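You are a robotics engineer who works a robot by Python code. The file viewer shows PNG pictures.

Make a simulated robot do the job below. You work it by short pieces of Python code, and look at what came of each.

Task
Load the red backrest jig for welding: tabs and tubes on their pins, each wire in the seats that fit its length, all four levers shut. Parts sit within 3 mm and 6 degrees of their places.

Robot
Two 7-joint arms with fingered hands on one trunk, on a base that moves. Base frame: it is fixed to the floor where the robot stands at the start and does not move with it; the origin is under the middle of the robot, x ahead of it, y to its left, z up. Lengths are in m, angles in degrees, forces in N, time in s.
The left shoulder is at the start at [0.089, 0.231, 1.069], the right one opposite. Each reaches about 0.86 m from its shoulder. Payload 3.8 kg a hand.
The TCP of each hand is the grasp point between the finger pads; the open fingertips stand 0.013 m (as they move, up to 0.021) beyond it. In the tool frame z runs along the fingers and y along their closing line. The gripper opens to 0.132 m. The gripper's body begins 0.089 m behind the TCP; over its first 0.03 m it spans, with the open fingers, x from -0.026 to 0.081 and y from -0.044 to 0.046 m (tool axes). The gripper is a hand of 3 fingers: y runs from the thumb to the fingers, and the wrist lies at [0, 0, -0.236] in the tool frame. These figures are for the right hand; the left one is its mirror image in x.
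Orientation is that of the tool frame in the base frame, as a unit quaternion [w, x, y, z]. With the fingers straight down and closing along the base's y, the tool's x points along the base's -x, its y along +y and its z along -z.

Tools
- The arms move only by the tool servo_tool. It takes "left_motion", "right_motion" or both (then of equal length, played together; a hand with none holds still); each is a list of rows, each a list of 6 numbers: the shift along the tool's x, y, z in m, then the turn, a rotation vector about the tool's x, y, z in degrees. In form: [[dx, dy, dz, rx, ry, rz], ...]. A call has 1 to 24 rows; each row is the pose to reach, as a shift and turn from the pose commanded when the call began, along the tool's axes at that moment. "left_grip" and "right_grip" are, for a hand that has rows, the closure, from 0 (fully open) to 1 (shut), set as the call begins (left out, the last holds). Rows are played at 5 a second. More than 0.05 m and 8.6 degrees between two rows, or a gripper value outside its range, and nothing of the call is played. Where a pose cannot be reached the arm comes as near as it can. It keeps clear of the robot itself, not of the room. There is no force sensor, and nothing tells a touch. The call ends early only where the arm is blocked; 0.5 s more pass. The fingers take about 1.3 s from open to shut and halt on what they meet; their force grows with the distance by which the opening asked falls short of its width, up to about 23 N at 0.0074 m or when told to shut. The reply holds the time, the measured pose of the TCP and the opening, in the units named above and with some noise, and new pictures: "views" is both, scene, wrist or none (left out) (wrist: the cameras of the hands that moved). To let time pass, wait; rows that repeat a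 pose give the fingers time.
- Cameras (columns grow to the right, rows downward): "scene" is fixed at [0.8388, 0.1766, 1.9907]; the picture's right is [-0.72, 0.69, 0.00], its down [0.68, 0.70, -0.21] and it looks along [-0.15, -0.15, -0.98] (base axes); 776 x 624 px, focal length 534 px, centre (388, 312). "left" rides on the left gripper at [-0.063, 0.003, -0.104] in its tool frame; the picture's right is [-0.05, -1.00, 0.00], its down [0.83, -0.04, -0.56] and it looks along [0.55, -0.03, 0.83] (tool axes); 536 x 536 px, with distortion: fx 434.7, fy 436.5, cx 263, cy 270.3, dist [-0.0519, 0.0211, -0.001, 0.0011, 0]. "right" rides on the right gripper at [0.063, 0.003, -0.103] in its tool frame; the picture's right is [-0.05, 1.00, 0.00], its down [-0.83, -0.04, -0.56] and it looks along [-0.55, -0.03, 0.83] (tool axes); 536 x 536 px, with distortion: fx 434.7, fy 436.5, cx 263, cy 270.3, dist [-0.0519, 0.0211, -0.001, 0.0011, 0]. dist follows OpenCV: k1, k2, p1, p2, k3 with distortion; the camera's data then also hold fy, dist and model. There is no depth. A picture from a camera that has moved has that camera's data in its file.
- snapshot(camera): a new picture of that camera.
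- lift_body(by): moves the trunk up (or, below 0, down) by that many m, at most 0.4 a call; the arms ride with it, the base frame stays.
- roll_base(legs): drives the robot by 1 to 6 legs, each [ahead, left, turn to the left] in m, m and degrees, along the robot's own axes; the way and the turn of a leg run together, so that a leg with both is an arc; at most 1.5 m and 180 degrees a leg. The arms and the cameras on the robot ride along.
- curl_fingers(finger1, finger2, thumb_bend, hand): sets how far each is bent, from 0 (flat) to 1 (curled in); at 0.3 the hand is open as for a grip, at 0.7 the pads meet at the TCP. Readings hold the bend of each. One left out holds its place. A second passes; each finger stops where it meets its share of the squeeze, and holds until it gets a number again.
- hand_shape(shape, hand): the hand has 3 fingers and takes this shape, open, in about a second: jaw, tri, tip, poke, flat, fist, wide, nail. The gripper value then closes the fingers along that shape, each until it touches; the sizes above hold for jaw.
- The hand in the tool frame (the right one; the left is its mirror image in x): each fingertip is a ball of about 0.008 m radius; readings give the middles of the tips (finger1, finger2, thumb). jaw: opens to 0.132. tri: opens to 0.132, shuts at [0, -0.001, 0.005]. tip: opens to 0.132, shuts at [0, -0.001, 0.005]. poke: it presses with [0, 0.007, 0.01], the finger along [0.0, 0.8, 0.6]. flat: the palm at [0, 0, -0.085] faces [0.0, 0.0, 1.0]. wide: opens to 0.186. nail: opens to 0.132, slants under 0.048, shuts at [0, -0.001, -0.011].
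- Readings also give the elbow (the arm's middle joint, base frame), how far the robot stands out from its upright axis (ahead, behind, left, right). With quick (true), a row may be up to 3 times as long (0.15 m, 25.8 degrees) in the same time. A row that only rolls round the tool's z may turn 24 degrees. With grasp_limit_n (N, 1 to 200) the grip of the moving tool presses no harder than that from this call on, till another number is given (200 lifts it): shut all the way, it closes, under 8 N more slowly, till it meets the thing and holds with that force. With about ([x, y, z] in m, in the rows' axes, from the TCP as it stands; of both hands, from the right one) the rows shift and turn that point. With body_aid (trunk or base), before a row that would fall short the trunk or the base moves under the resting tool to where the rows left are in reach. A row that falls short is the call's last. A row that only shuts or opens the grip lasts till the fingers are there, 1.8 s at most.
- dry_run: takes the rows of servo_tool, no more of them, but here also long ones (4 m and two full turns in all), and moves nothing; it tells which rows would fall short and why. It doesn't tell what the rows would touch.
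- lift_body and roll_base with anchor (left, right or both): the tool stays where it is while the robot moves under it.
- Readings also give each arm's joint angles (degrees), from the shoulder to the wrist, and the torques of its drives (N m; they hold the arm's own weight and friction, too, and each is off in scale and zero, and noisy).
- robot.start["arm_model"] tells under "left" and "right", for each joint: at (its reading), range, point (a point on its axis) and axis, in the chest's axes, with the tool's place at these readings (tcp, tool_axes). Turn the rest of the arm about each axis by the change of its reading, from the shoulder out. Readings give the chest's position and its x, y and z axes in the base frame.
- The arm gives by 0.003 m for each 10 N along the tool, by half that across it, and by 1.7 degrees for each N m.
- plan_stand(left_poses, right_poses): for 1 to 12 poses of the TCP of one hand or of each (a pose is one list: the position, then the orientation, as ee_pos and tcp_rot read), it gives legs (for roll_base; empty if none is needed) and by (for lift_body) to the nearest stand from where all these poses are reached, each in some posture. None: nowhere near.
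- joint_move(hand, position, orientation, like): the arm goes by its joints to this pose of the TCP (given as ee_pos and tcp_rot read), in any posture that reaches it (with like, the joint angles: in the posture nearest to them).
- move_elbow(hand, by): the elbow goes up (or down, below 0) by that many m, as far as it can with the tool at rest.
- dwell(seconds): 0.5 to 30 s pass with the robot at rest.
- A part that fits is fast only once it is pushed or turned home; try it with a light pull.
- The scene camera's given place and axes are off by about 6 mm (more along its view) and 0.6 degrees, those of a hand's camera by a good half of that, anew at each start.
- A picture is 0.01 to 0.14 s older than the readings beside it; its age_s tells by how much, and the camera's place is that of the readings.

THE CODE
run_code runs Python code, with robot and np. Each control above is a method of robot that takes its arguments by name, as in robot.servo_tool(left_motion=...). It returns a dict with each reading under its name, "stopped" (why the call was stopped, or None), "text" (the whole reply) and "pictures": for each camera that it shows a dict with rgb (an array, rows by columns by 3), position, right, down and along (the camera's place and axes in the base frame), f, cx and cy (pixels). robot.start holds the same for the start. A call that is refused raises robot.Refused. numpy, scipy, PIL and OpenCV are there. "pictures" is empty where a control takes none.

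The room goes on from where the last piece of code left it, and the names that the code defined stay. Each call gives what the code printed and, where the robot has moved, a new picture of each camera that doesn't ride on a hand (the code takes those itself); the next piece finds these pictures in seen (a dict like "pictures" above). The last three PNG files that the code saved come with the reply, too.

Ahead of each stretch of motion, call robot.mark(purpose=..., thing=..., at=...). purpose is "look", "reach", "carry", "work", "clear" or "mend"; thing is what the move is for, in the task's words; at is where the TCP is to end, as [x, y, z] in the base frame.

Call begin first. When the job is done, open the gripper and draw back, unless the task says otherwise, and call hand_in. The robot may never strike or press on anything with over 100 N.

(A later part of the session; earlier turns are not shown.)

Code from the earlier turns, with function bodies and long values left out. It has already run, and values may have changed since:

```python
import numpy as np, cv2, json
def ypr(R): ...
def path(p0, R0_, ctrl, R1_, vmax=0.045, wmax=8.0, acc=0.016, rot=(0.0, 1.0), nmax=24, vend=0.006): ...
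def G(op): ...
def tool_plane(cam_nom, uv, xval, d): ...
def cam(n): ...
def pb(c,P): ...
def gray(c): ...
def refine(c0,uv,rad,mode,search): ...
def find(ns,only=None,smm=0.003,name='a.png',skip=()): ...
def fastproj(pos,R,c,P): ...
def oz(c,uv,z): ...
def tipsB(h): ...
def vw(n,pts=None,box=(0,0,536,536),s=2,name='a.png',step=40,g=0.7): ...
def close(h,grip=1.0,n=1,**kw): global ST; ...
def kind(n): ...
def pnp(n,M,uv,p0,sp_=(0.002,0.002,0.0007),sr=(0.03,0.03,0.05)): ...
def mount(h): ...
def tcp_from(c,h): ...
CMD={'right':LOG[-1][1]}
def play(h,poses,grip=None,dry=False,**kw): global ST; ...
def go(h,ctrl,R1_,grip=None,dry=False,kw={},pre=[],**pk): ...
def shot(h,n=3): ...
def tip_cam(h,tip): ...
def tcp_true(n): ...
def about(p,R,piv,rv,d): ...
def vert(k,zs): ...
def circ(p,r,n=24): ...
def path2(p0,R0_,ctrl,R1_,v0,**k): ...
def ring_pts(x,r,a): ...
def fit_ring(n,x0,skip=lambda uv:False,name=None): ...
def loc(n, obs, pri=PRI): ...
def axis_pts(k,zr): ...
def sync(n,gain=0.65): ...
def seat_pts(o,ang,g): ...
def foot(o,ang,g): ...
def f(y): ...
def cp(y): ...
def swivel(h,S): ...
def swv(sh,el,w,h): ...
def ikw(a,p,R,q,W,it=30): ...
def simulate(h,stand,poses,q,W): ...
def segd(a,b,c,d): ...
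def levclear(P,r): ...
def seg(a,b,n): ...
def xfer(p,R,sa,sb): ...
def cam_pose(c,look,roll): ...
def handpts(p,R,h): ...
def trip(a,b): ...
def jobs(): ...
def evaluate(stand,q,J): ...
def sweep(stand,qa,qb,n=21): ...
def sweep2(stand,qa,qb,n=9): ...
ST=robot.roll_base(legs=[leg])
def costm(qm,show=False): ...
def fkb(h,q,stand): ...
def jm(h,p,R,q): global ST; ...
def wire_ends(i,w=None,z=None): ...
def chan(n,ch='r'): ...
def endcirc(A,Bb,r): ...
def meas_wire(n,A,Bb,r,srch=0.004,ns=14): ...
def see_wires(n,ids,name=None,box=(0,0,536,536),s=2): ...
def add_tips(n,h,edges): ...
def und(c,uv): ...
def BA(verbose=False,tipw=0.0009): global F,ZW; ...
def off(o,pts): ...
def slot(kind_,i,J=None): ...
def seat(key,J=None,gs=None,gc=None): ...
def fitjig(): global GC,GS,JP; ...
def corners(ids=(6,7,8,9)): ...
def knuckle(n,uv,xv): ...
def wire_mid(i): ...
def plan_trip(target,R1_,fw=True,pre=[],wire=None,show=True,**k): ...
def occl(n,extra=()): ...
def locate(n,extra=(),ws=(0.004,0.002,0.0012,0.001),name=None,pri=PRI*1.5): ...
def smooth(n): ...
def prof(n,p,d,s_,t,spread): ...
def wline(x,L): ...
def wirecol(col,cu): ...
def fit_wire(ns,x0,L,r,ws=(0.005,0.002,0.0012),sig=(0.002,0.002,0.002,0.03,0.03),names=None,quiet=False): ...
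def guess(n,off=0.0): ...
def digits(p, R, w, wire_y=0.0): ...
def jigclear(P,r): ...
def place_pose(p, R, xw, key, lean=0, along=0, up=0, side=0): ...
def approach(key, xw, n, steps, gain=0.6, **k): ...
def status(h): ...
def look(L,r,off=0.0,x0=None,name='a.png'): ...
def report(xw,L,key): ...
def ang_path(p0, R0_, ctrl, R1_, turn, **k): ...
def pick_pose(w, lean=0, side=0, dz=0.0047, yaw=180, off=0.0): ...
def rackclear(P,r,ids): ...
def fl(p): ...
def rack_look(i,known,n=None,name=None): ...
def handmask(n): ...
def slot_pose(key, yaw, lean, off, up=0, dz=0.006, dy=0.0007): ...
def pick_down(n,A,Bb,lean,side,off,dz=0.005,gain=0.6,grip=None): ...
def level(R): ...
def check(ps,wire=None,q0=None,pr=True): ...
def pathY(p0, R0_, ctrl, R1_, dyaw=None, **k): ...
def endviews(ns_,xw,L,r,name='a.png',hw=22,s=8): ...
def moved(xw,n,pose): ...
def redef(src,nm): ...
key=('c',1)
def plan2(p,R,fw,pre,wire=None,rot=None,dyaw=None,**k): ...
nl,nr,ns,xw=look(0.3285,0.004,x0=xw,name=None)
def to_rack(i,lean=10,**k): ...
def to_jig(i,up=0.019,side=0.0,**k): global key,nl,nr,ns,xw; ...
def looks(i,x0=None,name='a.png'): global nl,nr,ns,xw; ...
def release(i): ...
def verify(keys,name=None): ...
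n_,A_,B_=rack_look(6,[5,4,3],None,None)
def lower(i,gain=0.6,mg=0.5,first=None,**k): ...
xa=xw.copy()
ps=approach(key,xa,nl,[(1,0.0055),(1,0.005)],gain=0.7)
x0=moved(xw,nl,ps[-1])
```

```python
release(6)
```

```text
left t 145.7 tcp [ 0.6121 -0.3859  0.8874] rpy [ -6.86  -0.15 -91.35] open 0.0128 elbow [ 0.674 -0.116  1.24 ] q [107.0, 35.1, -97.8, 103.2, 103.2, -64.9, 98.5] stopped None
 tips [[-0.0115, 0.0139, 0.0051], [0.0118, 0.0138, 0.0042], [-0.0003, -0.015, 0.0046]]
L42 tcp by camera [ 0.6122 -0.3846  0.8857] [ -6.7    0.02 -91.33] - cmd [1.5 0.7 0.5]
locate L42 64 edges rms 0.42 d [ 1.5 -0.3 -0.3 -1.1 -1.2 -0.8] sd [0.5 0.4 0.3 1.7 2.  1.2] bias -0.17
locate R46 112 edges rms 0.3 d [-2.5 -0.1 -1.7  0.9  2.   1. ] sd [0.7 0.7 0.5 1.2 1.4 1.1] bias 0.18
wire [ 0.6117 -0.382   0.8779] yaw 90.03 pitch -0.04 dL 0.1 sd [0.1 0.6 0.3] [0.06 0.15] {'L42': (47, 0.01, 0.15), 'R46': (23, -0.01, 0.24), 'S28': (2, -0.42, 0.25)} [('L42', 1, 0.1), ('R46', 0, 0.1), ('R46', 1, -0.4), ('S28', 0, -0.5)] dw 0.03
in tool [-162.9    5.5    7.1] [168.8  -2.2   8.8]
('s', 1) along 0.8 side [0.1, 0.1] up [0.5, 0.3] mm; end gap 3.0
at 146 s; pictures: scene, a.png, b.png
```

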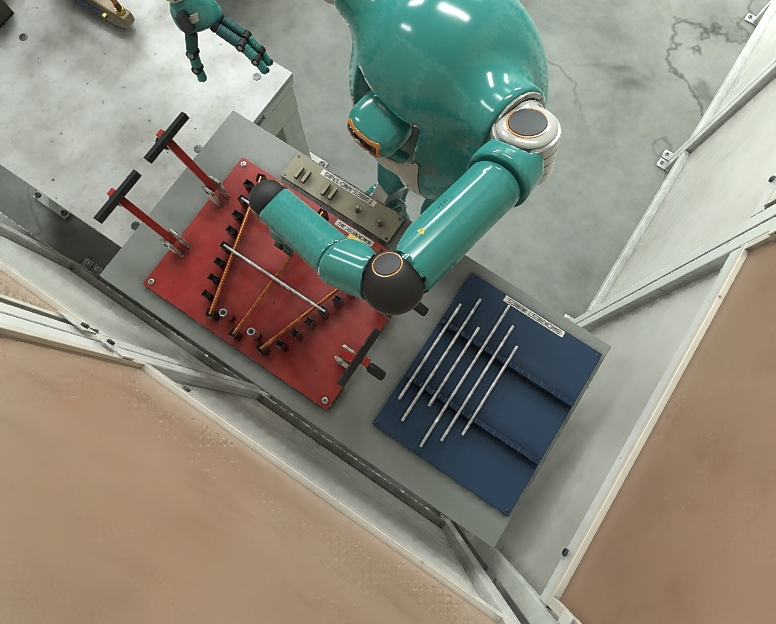

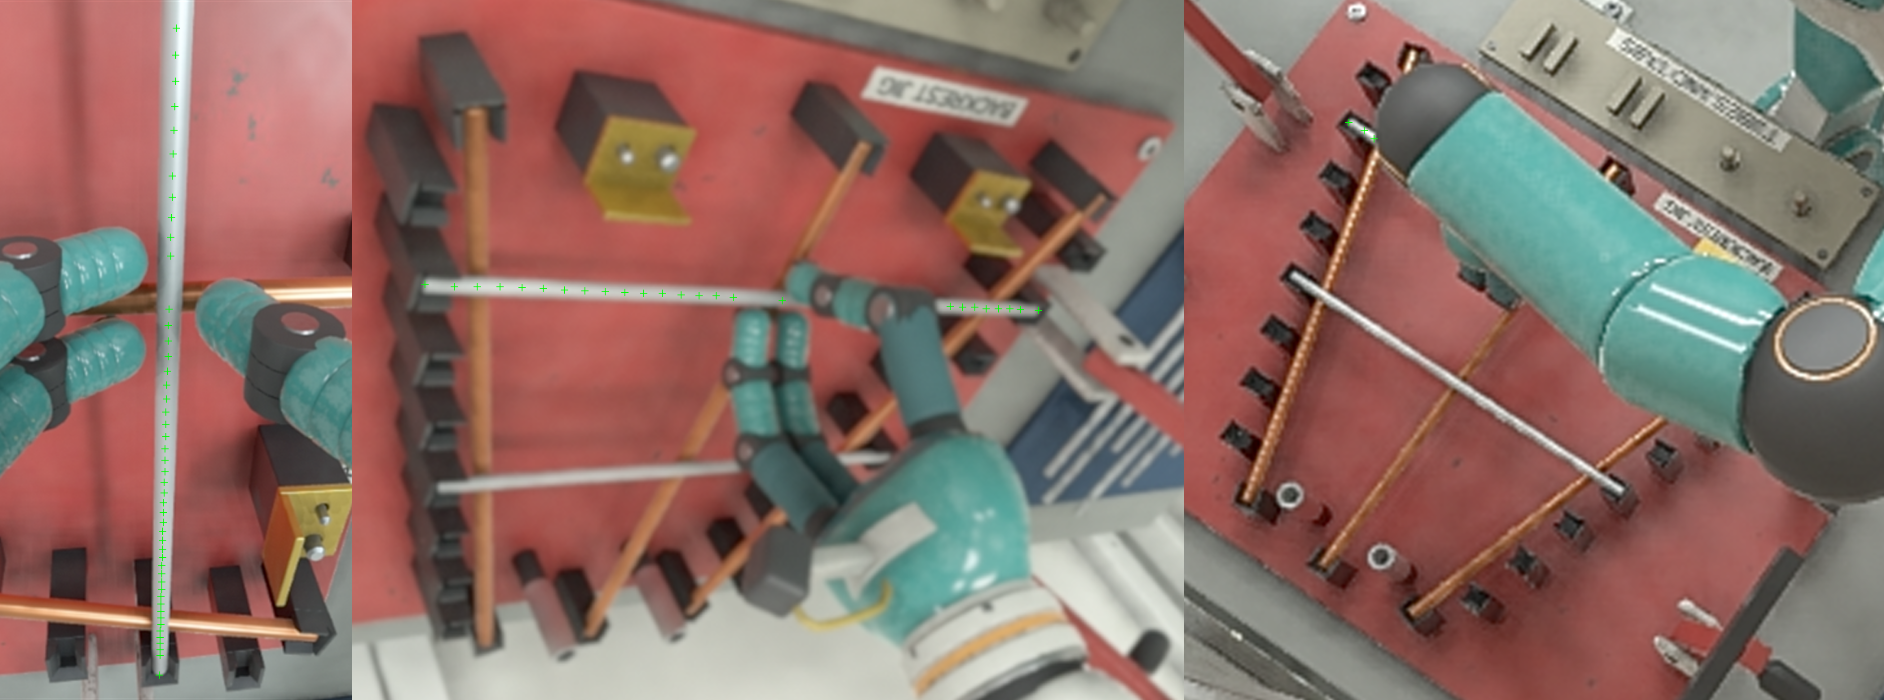

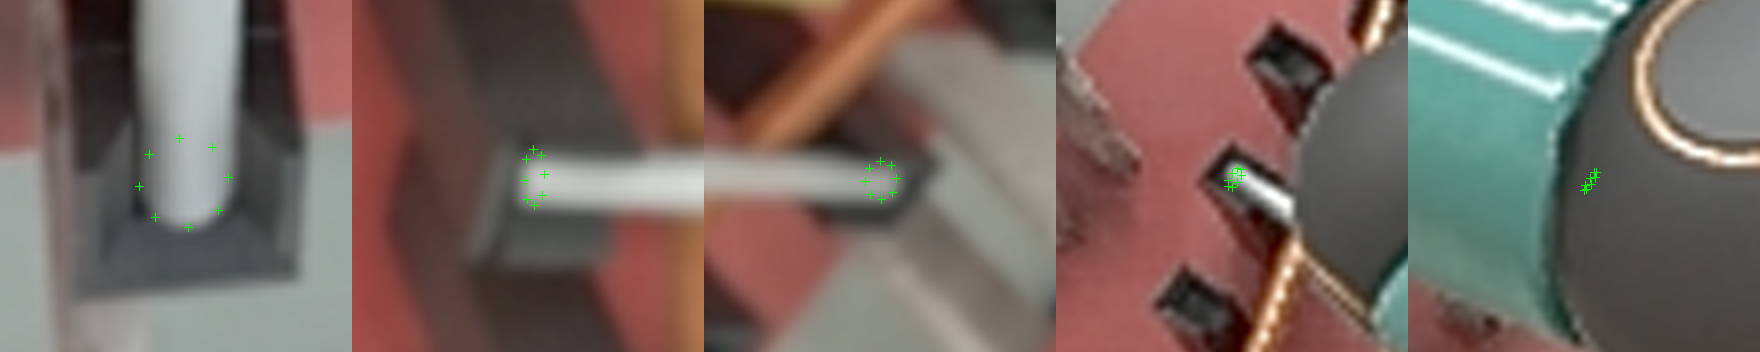

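```python
def fetch(i,lean=10,**k):
    global n_,A_,B_
    n_,A_,B_=to_rack(i,lean,**k)
    assert np.linalg.norm((A_+B_)/2-wire_mid(i))<0.004
    pick_down(n_,A_,B_,lean,0.0008,0.0,dz=0.0028,gain=0.55)
    n_,A_,B_=rack_look(i,[j for j in range(i-1,max(-1,i-4),-1)],None,'a.png')
fetch(5)
verify([('s',4),('s',1)])
```

```text
22 rows err 0.0003 arm 0.1 hand 0.036 wire 1 head 1 wire-wall 1 wall 0.062 marg 20 step 0.0474 8.11 end q [  90.  118. -113.  112.  110.  -52.  -76.]
left t 150.6 tcp [0.6629 0.1356 0.8721] rpy [  10.05    0.05 -179.93] open 0.0123 elbow [0.423 0.236 1.274] q [87.2, 117.8, -110.5, 111.1, 111.1, -51.8, -76.6] stopped None
  miss mm [ 1.7  1.5 -3.1] 22 rows
L43 tcp by camera [0.6643 0.1345 0.8728] [  10.14   -0.01 -179.98] - cmd [ 3.1  0.4 -2.4]
L43 cam d [ 1.4  0.5 -0.  -0.7 -0.4  1.3] wire d [ 0.  -0.  -0.3] others [-0.2  0.   0.  -0.2  0.1  0.   0.   0.  -0. ] {5: (22, 0.15), 4: (23, 0.47), 3: (19, 0.25), 2: (8, 0.09)} [0.1]
 wire in tool [-114.     2.6   21.1] [106.6   2.3  21.2]
lag [ 3.5  1.8 -2.3] move [ -3.7  -4.8 -17.6] [0.12 0.04 0.07]
left t 151.8 tcp [0.6617 0.1293 0.8547] rpy [  10.05    0.05 -179.93] open 0.0123 elbow [0.433 0.234 1.272] q [85.5, 116.0, -111.8, 111.6, 110.1, -48.0, -75.5] stopped None
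  miss mm [ 0.8 -1.9 -0.6] 4 rows
L44 tcp by camera [0.6605 0.1295 0.8553] [  10.02   -0.01 -179.81] - cmd [-0.4 -1.6  0.1]
L44 cam d [ 1.2  0.9 -0.  -1.1 -0.8  3.5] wire d [-0.   0.2 -0.5] others [-0.2  0.2  0.  -0.2  0.1  0.   0.   0.   0. ] {5: (22, 0.18), 4: (23, 0.47), 3: (13, 0.3)} [0.1]
 wire in tool [-110.9    0.4    3.1] [109.7   0.1   3.4]
locate R47 140 edges rms 0.22 d [-2.6 -0.2 -1.7  0.6  2.2  0.7] sd [0.7 0.6 0.5 1.1 1.4 1.1] bias 0.23
('s', 4) along 0.6 side [0.6, 0.6] up [1.7, 1.3] mm; end gap 2.5
('s', 1) along 0.1 side [1.0, 0.9] up [1.9, 1.4] mm; end gap 3.0
at 152 s; pictures: scene, a.png
```

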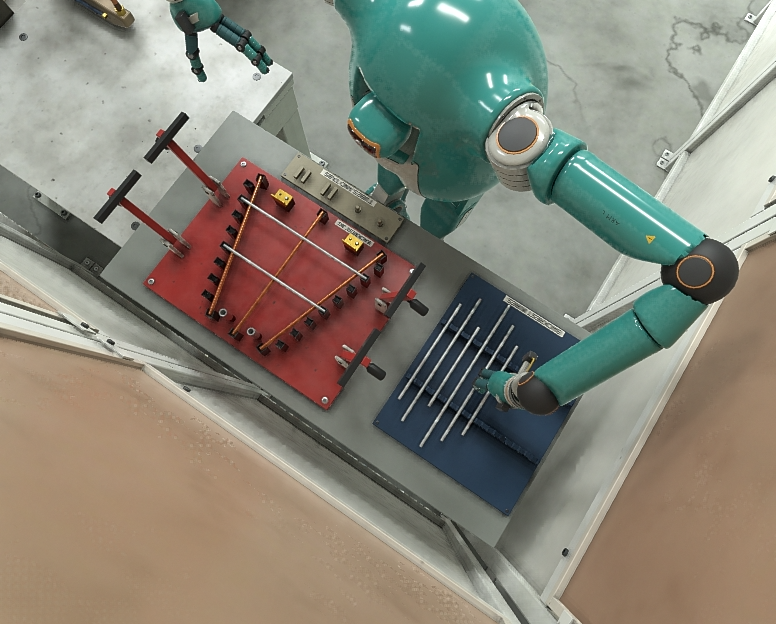

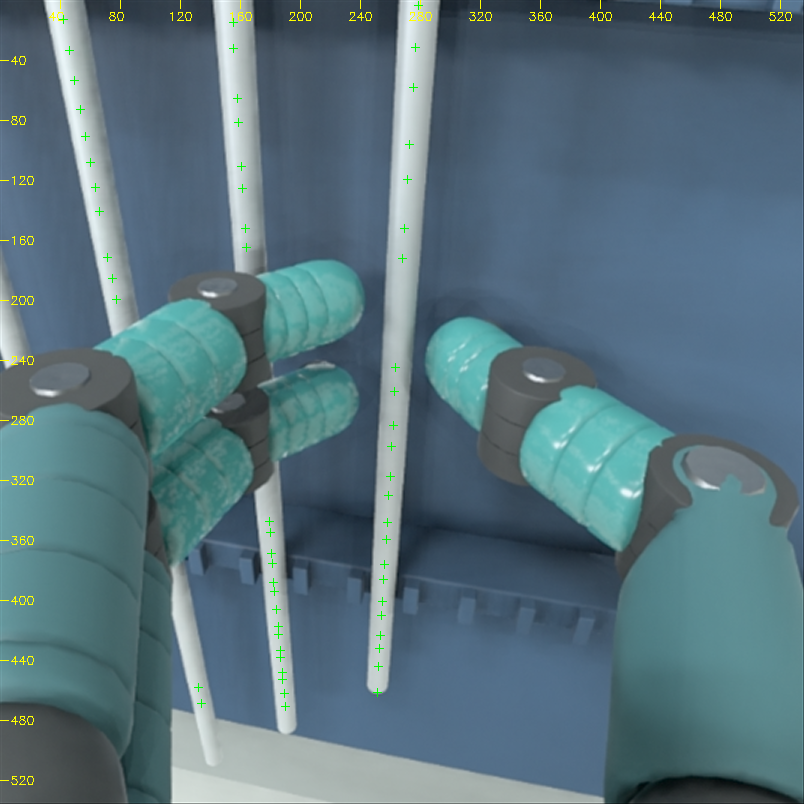

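```python
close('left',1.0,2,grasp_limit_n=7)
to_jig(5,up=0.021,side=0.002)
```

```text
left t 153.1 tcp [0.6616 0.1294 0.8547] rpy [  10.05    0.05 -179.93] open 0.0018 elbow [0.433 0.234 1.272] q [85.5, 116.0, -111.9, 111.6, 110.1, -48.0, -75.5] stopped None
 tips [[-0.0115, 0.0075, 0.0053], [0.0119, 0.0083, 0.0052], [0.0001, -0.0101, 0.0044]]
23 rows err 0.0002 arm 0.068 hand 0.035 wire 0.038 head 0.192 wire-wall 0.223 wall 0.063 marg 18 step 0.0485 8.33 end q [101.  31. -91.  62. 108. -79.  64.]
left t 158.1 tcp [ 0.7945 -0.3838  0.8998] rpy [ -7.09   0.02 -90.31] open 0.0018 elbow [ 0.673 -0.136  1.208] q [102.6, 29.5, -94.9, 60.0, 111.8, -77.6, 62.4] stopped None
  miss mm [ 1.8 -1.1 -0.8] 23 rows
[[-0.0115, 0.0075, 0.0053], [0.012, 0.0079, 0.0051], [0.0001, -0.0101, 0.0044]]
L45 tcp by camera [ 0.7934 -0.3836  0.8997] [ -6.97   0.06 -90.25] - cmd [ 0.7 -0.8 -0.9]
L46 tcp by camera [ 0.7934 -0.3836  0.8997] [ -6.97   0.06 -90.25] - cmd [ 0.7 -0.8 -0.9]
locate L46 46 edges rms 0.54 d [ 0.8 -0.7  0.6  0.2 -0.   0. ] sd [0.4 0.4 0.2 1.7 1.7 1.3] bias 0.07
locate R48 128 edges rms 0.25 d [-2.7 -0.2 -1.7  0.5  2.3  0.8] sd [0.7 0.6 0.5 1.2 1.4 1.1] bias 0.23
wire [ 0.7932 -0.3833  0.8968] yaw 89.7 pitch 0.86 dL 0.2 sd [0.1 0.6 0.3] [0.07 0.24] {'L46': (43, 0.04, 0.14), 'R48': (25, 0.05, 0.26), 'S30': (10, -0.37, 0.22)} [('L46', 1, 0.1), ('R48', 0, -0.1), ('R48', 1, -0.5), ('S30', 1, -0.5)] dw 0.12
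in tool [-109.7    1.1    3.6] [110.8   0.9   0.5]
('s', 6) along -0.6 side [-1.2, -2.5] up [17.6, 20.9] mm; end gap 2.1
at 158 s; pictures: scene, a.png, b.png
```

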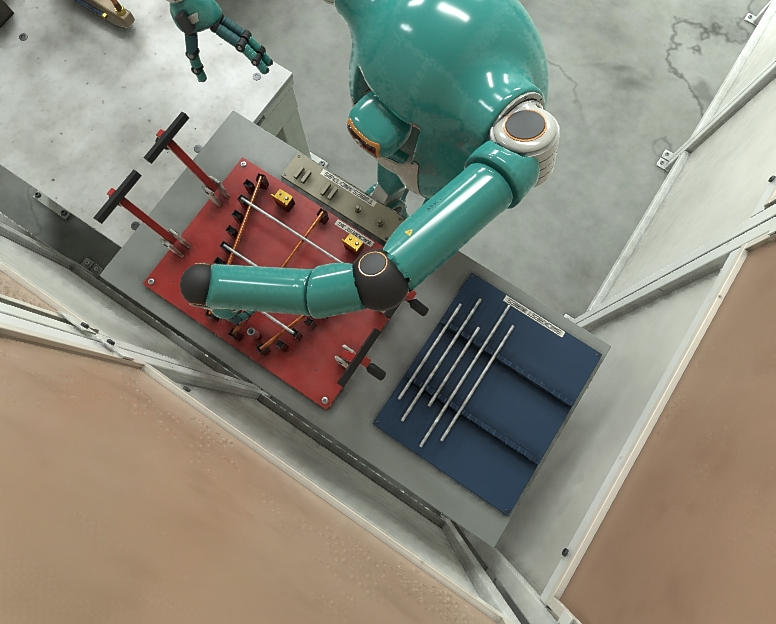

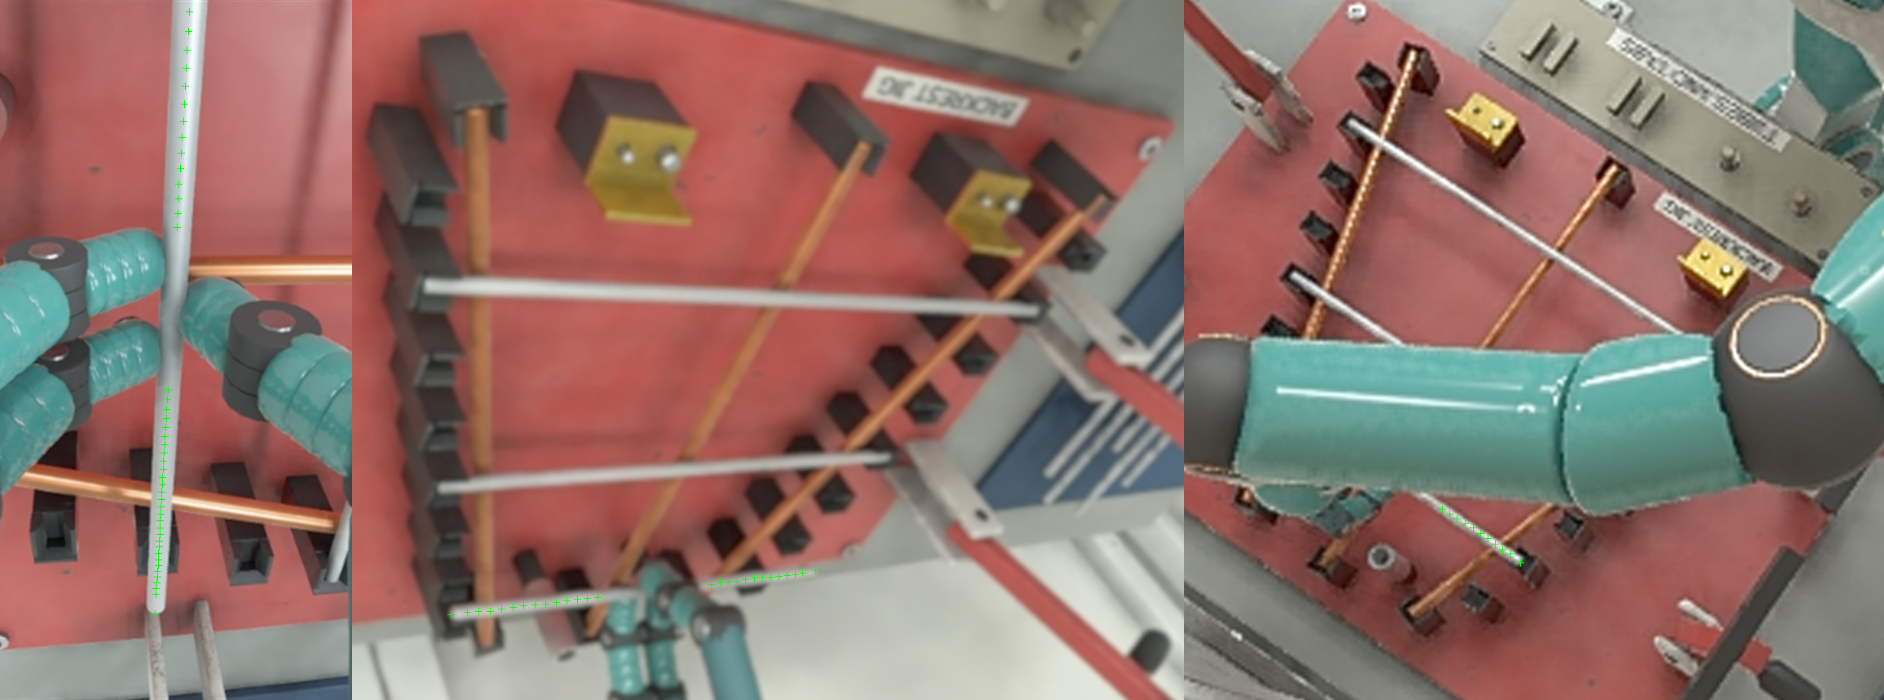

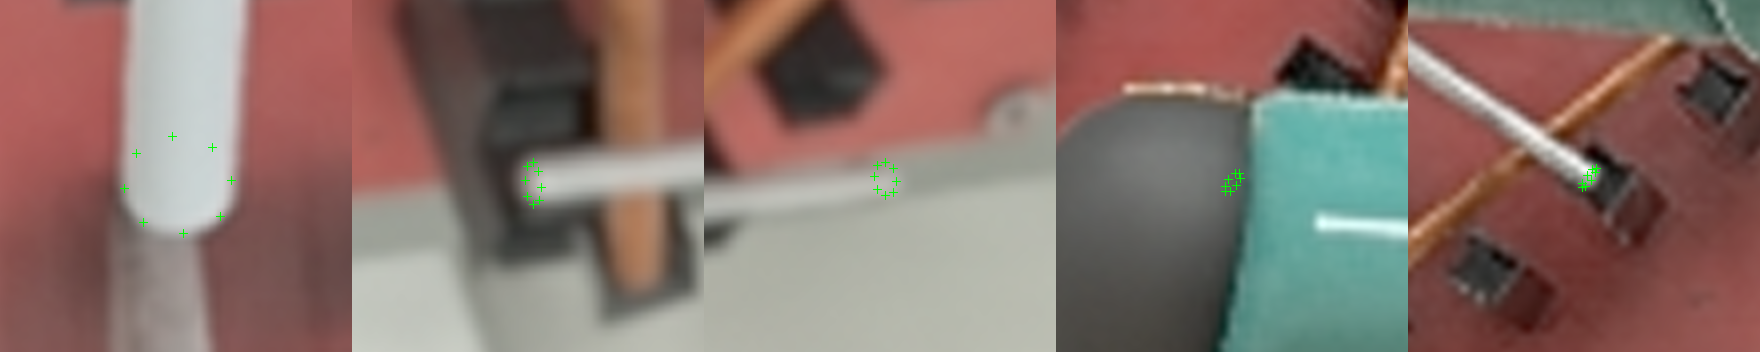

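```python
lower(5)
```

```text
lag [-0.2 -1.1 -1.7] [ 0.05 -0.03 -0.25] move [ -1.8   0.6 -19.3] [-0.86 -0.    0.33]
up 0.0065 [(11.5, ('c', 1)), (5.1, ('c', 1)), (1.3, ('c', 1)), (0.8, ('c', 1))]
left t 158.9 tcp [ 0.7918 -0.3843  0.8885] rpy [ -7.26  -0.66 -89.76] open 0.0018 elbow [ 0.673 -0.132  1.198] q [101.5, 29.8, -94.8, 60.8, 111.2, -76.1, 63.0] stopped None
  miss mm [ 1.2 -1.   2.4] 4 rows
[[-0.0115, 0.0075, 0.0053], [0.012, 0.0079, 0.0051], [0.0001, -0.0101, 0.0044]]
L47 tcp by camera [ 0.7922 -0.3841  0.888 ] [ -7.19  -0.68 -89.76] - cmd [ 1.6 -0.8  1.9]
locate L47 37 edges rms 0.45 d [ 1.7  0.5  0.3  0.1 -0.8 -0.8] sd [0.5 0.4 0.4 1.8 2.  1.7] bias -0.06
locate R49 125 edges rms 0.2 d [-2.5 -0.4 -1.8  0.3  2.   0.6] sd [0.7 0.6 0.6 1.2 1.4 1.1] bias 0.21
wire [ 0.7914 -0.3829  0.8861] yaw 90.19 pitch 0.14 dL 0.1 sd [0.1 0.6 0.3] [0.07 0.22] {'L47': (43, 0.04, 0.16), 'R49': (25, 0.1, 0.26), 'S31': (8, -0.41, 0.23)} [('L47', 1, 0.2), ('R49', 0, -0.1), ('R49', 1, -0.5), ('S31', 1, -0.2)] dw 0.07
in tool [-109.6    1.1    3.6] [111.    1.    0.4]
('s', 6) along -0.2 side [-0.3, 0.3] up [8.3, 8.9] mm; end gap 2.1
at 159 s; pictures: scene, a.png, b.png
```

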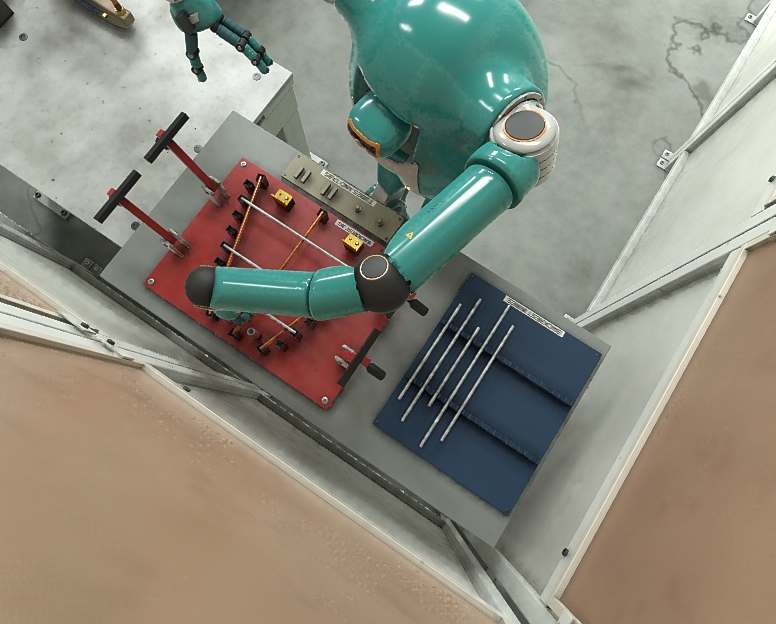

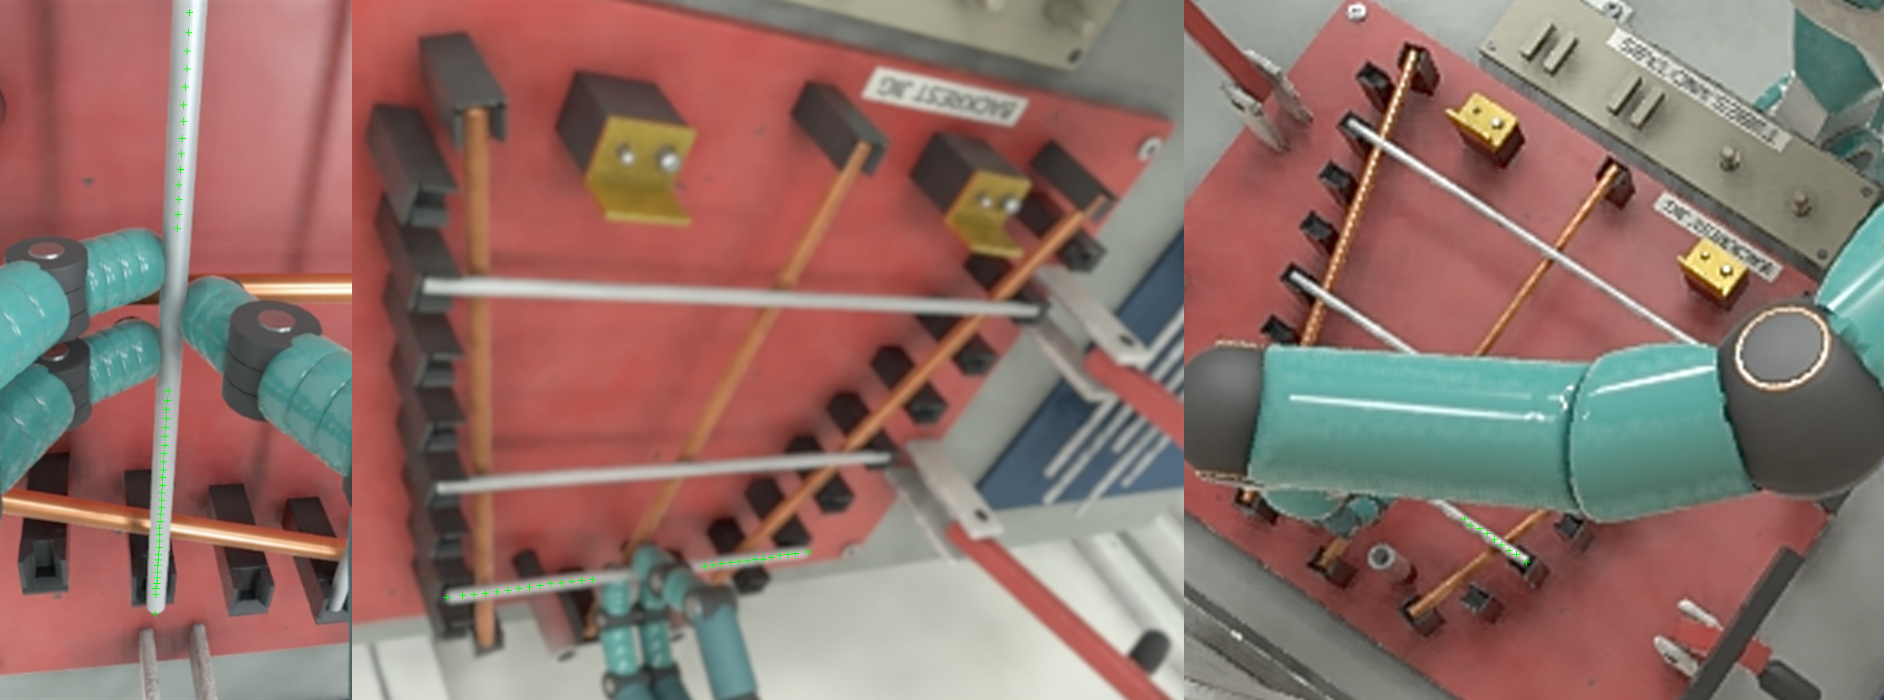

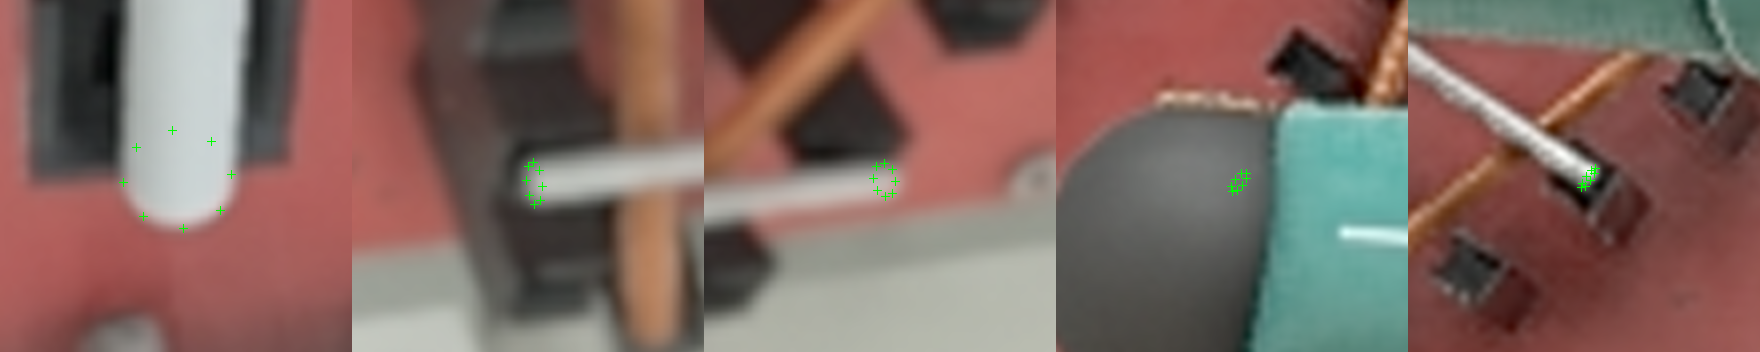

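```python
release(5)
```

```text
left t 160.1 tcp [ 0.7918 -0.3843  0.8886] rpy [ -7.26  -0.66 -89.76] open 0.0124 elbow [ 0.673 -0.132  1.198] q [101.5, 29.8, -94.8, 60.8, 111.2, -76.1, 63.0] stopped None
 tips [[-0.0113, 0.0137, 0.0046], [0.0117, 0.0148, 0.0041], [0.0, -0.0152, 0.0038]]
L48 tcp by camera [ 0.7922 -0.384   0.8881] [ -7.16  -0.68 -89.74] - cmd [ 1.5 -0.8  2. ]
locate L48 41 edges rms 0.45 d [ 1.6  0.4  0.5  0.  -0.6 -0.5] sd [0.5 0.4 0.4 1.8 1.9 1.7] bias -0.01
locate R50 123 edges rms 0.26 d [-2.4 -0.3 -1.8  0.4  1.9  0.6] sd [0.7 0.6 0.6 1.2 1.4 1.1] bias 0.21
wire [ 0.7919 -0.3826  0.8783] yaw 90.11 pitch -0.2 dL -0.6 sd [0.1 0.7 0.4] [0.08 0.26] {'L48': (56, 0.06, 0.17), 'R50': (26, 0.09, 0.39), 'S32': (10, -0.42, 0.2)} [('L48', 1, 0.1), ('R50', 0, 0.2), ('S32', 1, -0.1)] dw 0.03
in tool [-109.3    2.4   10.6] [111.3   2.8   8.7]
('s', 6) along 0.2 side [-0.7, -0.4] up [1.2, 0.4] mm; end gap 2.1
at 160 s; pictures: scene, a.png, b.png
```

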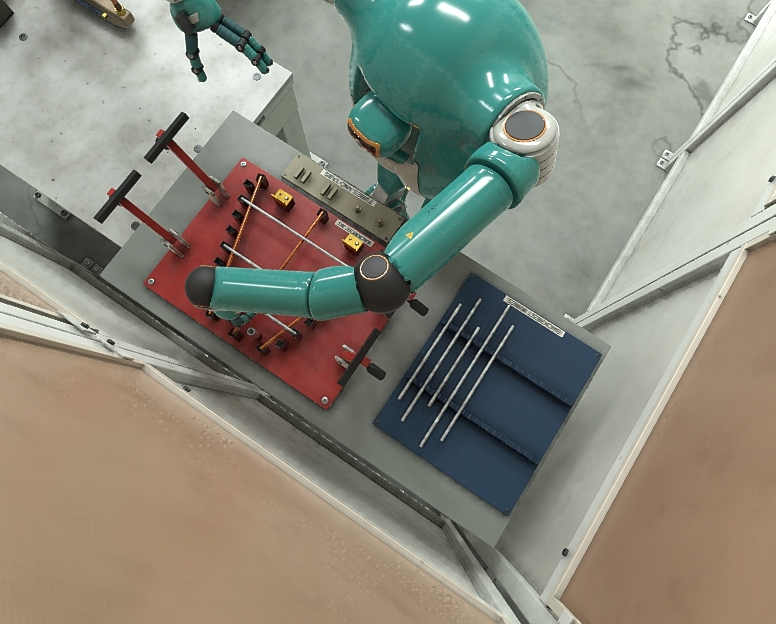

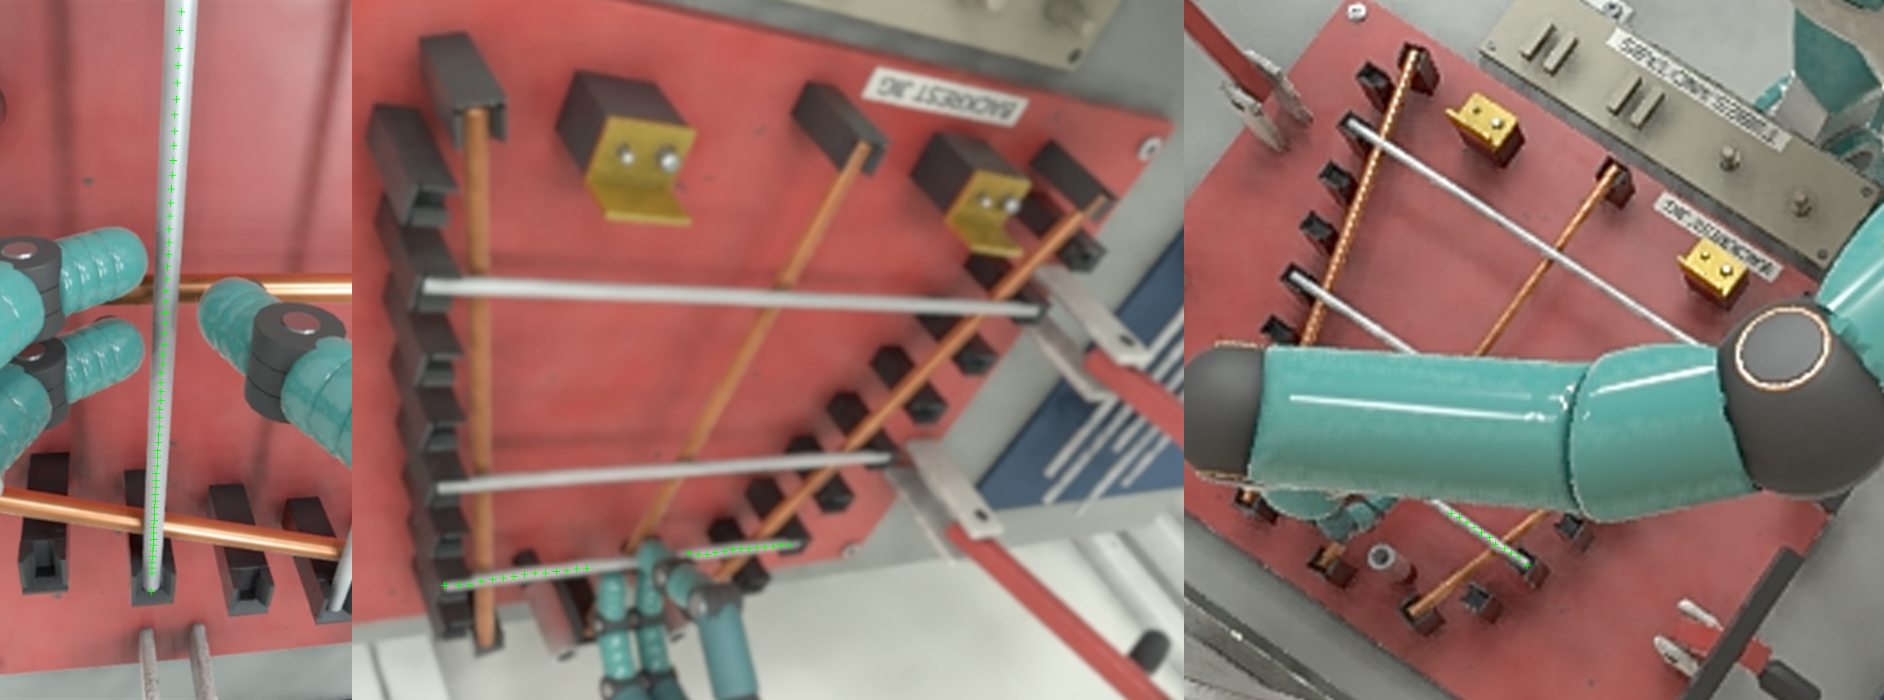

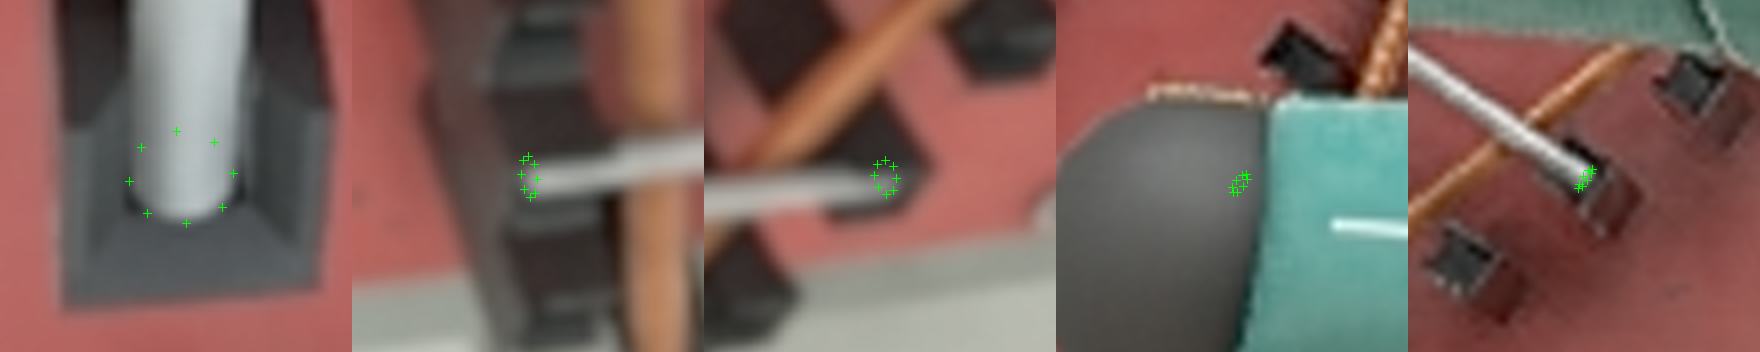

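```python
fetch(4)
```

```text
21 rows err 0.0003 arm 0.072 hand 0.035 wire 1 head 1 wire-wall 1 wall 0.062 marg 21 step 0.0486 8.33 end q [  91.  117. -113.  116.  107.  -52.  -69.]
left t 164.8 tcp [0.6599 0.1035 0.8723] rpy [   9.92   -0.07 -179.71] open 0.0124 elbow [0.431 0.232 1.272] q [89.3, 116.1, -111.8, 115.9, 106.4, -50.9, -67.9] stopped None
  miss mm [-1.1 -0.9 -2.9] 21 rows
L49 tcp by camera [0.6591 0.1025 0.8728] [   9.9    -0.14 -179.61] - cmd [-1.9 -2.  -2.4]
L49 cam d [ 1.8  0.7 -0.1 -0.4 -0.3  0.7] wire d [ 0.   0.3 -0. ] others [-0.3  0.2  0.  -0.  -0.3 -0.1  0.1  0.1 -0. ] {4: (24, 0.11), 3: (23, 0.36), 2: (21, 0.17), 1: (6, 0.09)} [0.1]
 wire in tool [-142.4   -0.3   20.9] [145.1   1.2  20.6]
lag [-1.4 -0.1 -2.2] move [  1.4  -2.7 -17.7] [-0.11 -0.1  -0.29]
left t 165.8 tcp [0.6618 0.1007 0.8572] rpy [ 10.03  -0.16 179.82] open 0.0124 elbow [0.44  0.235 1.268] q [87.7, 113.8, -113.0, 115.2, 105.9, -47.8, -67.8] stopped None
  miss mm [ 0.8 -1.   1.9] 4 rows
L50 tcp by camera [0.6606 0.1002 0.8553] [  9.96  -0.15 179.96] - cmd [-0.3 -1.4 -0. ]
L50 cam d [ 0.5  1.4 -0.1 -0.4 -0.3  0.6] wire d [-0.3  0.2  0. ] others [-0.2  0.4 -0.   0.1 -0.4 -0.1  0.   0.   0. ] {4: (23, 0.3), 3: (24, 0.49), 2: (19, 0.25)} [0.1]
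 wire in tool [-144.5    0.5    4. ] [142.9  -0.3   3.2]
at 166 s; pictures: scene, a.png
```

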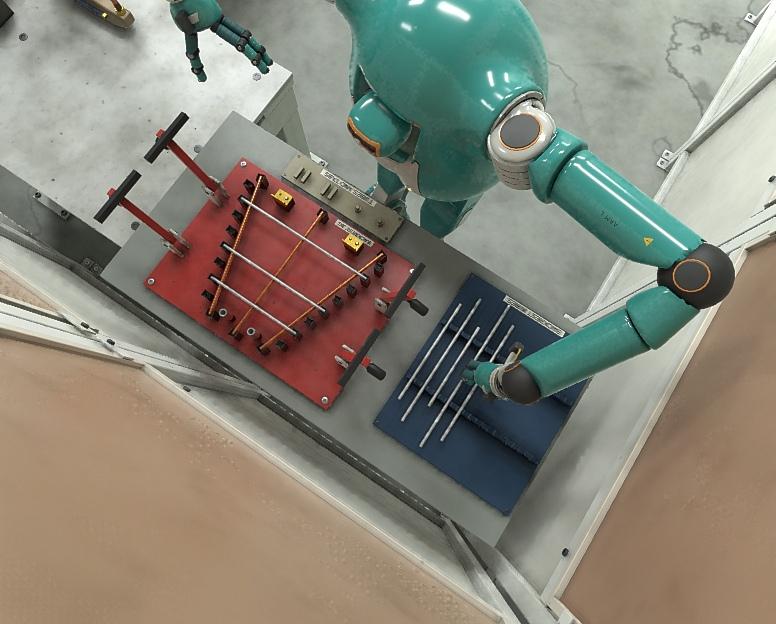

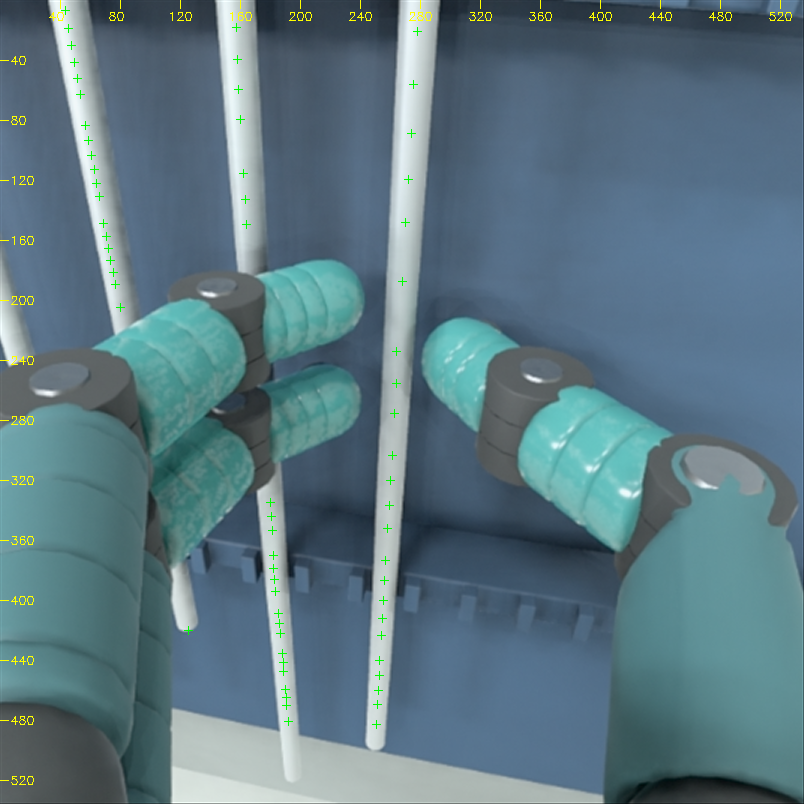

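```python
def grip(n,A,Bb,want=0.0029):
    p,R=tcp_true(n);dz=(R.T@((A+Bb)/2-p))[2]-want;dz=dz if abs(dz)>0.0005 else 0;p0,R0_=CMD['left']
    if dz: play('left',[(p0+R0_[:,2]*dz,R0_)]*3,1.0,grasp_limit_n=7)
    else: close('left',1.0,2,grasp_limit_n=7)
    print(ST['left_fingertips'],ST['left_opening'])
grip(n_,A_,B_)
n_,A_,B_=rack_look(4,[3,2,1],None,None)
```

```text
left t 167.1 tcp [0.6624 0.0999 0.8555] rpy [ 10.03  -0.16 179.82] open 0.0026 elbow [0.442 0.229 1.272] q [87.6, 113.7, -113.0, 115.2, 105.8, -47.6, -67.7] stopped None
  miss mm [ 1.5 -1.6  0.9] 3 rows
[[-0.012, 0.0082, 0.0052], [0.0116, 0.0085, 0.0052], [-0.0005, -0.0102, 0.0046]] 0.0026
L51 tcp by camera [0.6597 0.1    0.8536] [  9.93  -0.1  179.96] - cmd [-1.2 -1.5 -1. ]
L51 cam d [-0.1  0.2 -0.3 -0.1 -0.4  0.5] wire d [ 0.6 -3.8 -0. ] others [-0.4  0.3  0.   0.4 -0.2  0.   0.   0.   0. ] {4: (21, 0.11), 3: (23, 0.81), 2: (23, 0.24)} []
 wire in tool [-142.5   -1.     1.5] [145.    3.1   1.8]
at 167 s; pictures: scene
```

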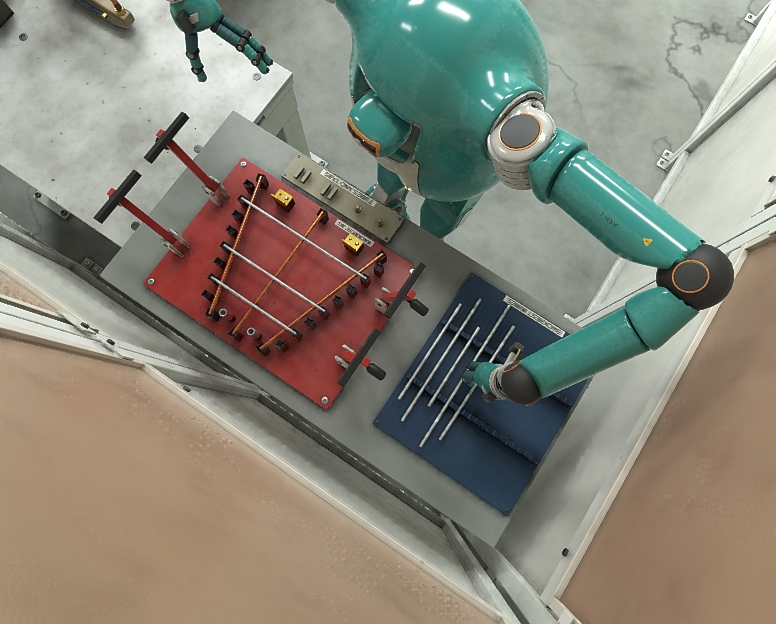

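```python
to_jig(4,up=0.022,side=0.002)
```

```text
23 rows err 0.0003 arm 0.094 hand 0.037 wire 0.038 head 0.131 wire-wall 0.253 wall 0.062 marg 21 step 0.0477 8.19 end q [106.  37. -96.  91. 108. -70.  86.]
left t 172.2 tcp [ 0.6874 -0.3843  0.9047] rpy [ -7.02  -0.04 -89.89] open 0.0025 elbow [ 0.674 -0.108  1.245] q [108.3, 36.4, -98.6, 90.1, 110.2, -68.4, 84.4] stopped None
  miss mm [ 2.5 -1.5  3.1] 23 rows
[[-0.012, 0.0082, 0.0052], [0.0116, 0.0085, 0.0052], [-0.0005, -0.0102, 0.0046]]
L52 tcp by camera [ 0.6857 -0.3837  0.9033] [ -6.98  -0.05 -89.89] - cmd [ 0.8 -0.9  1.7]
L53 tcp by camera [ 0.6857 -0.3837  0.9033] [ -6.98  -0.05 -89.89] - cmd [ 0.8 -0.9  1.7]
locate L53 37 edges rms 0.24 d [ 0.7  1.4 -0.   0.2 -0.1  0.4] sd [0.5 0.5 0.6 1.8 1.8 1.5] bias 0.03
locate R51 101 edges rms 0.25 d [-2.2 -0.2 -2.   0.2  1.3  0.3] sd [0.7 0.7 0.6 1.3 1.4 1.1] bias 0.17
wire [ 0.686  -0.383   0.9028] yaw 89.54 pitch -1.55 dL 0.1 sd [0.1 0.6 0.3] [0.06 0.15] {'L53': (42, -0.01, 0.15), 'R51': (22, -0.01, 0.28)} [('L53', 1, 0.0), ('R51', 0, 0.0), ('R51', 1, -0.1)] dw -0.02
in tool [-144.    -0.7   -2.3] [143.3   3.    4.8]
('s', 3) along -0.2 side [-1.2, -3.6] up [29.1, 21.4] mm; end gap 2.6
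at 172 s; pictures: scene, a.png, b.png
```

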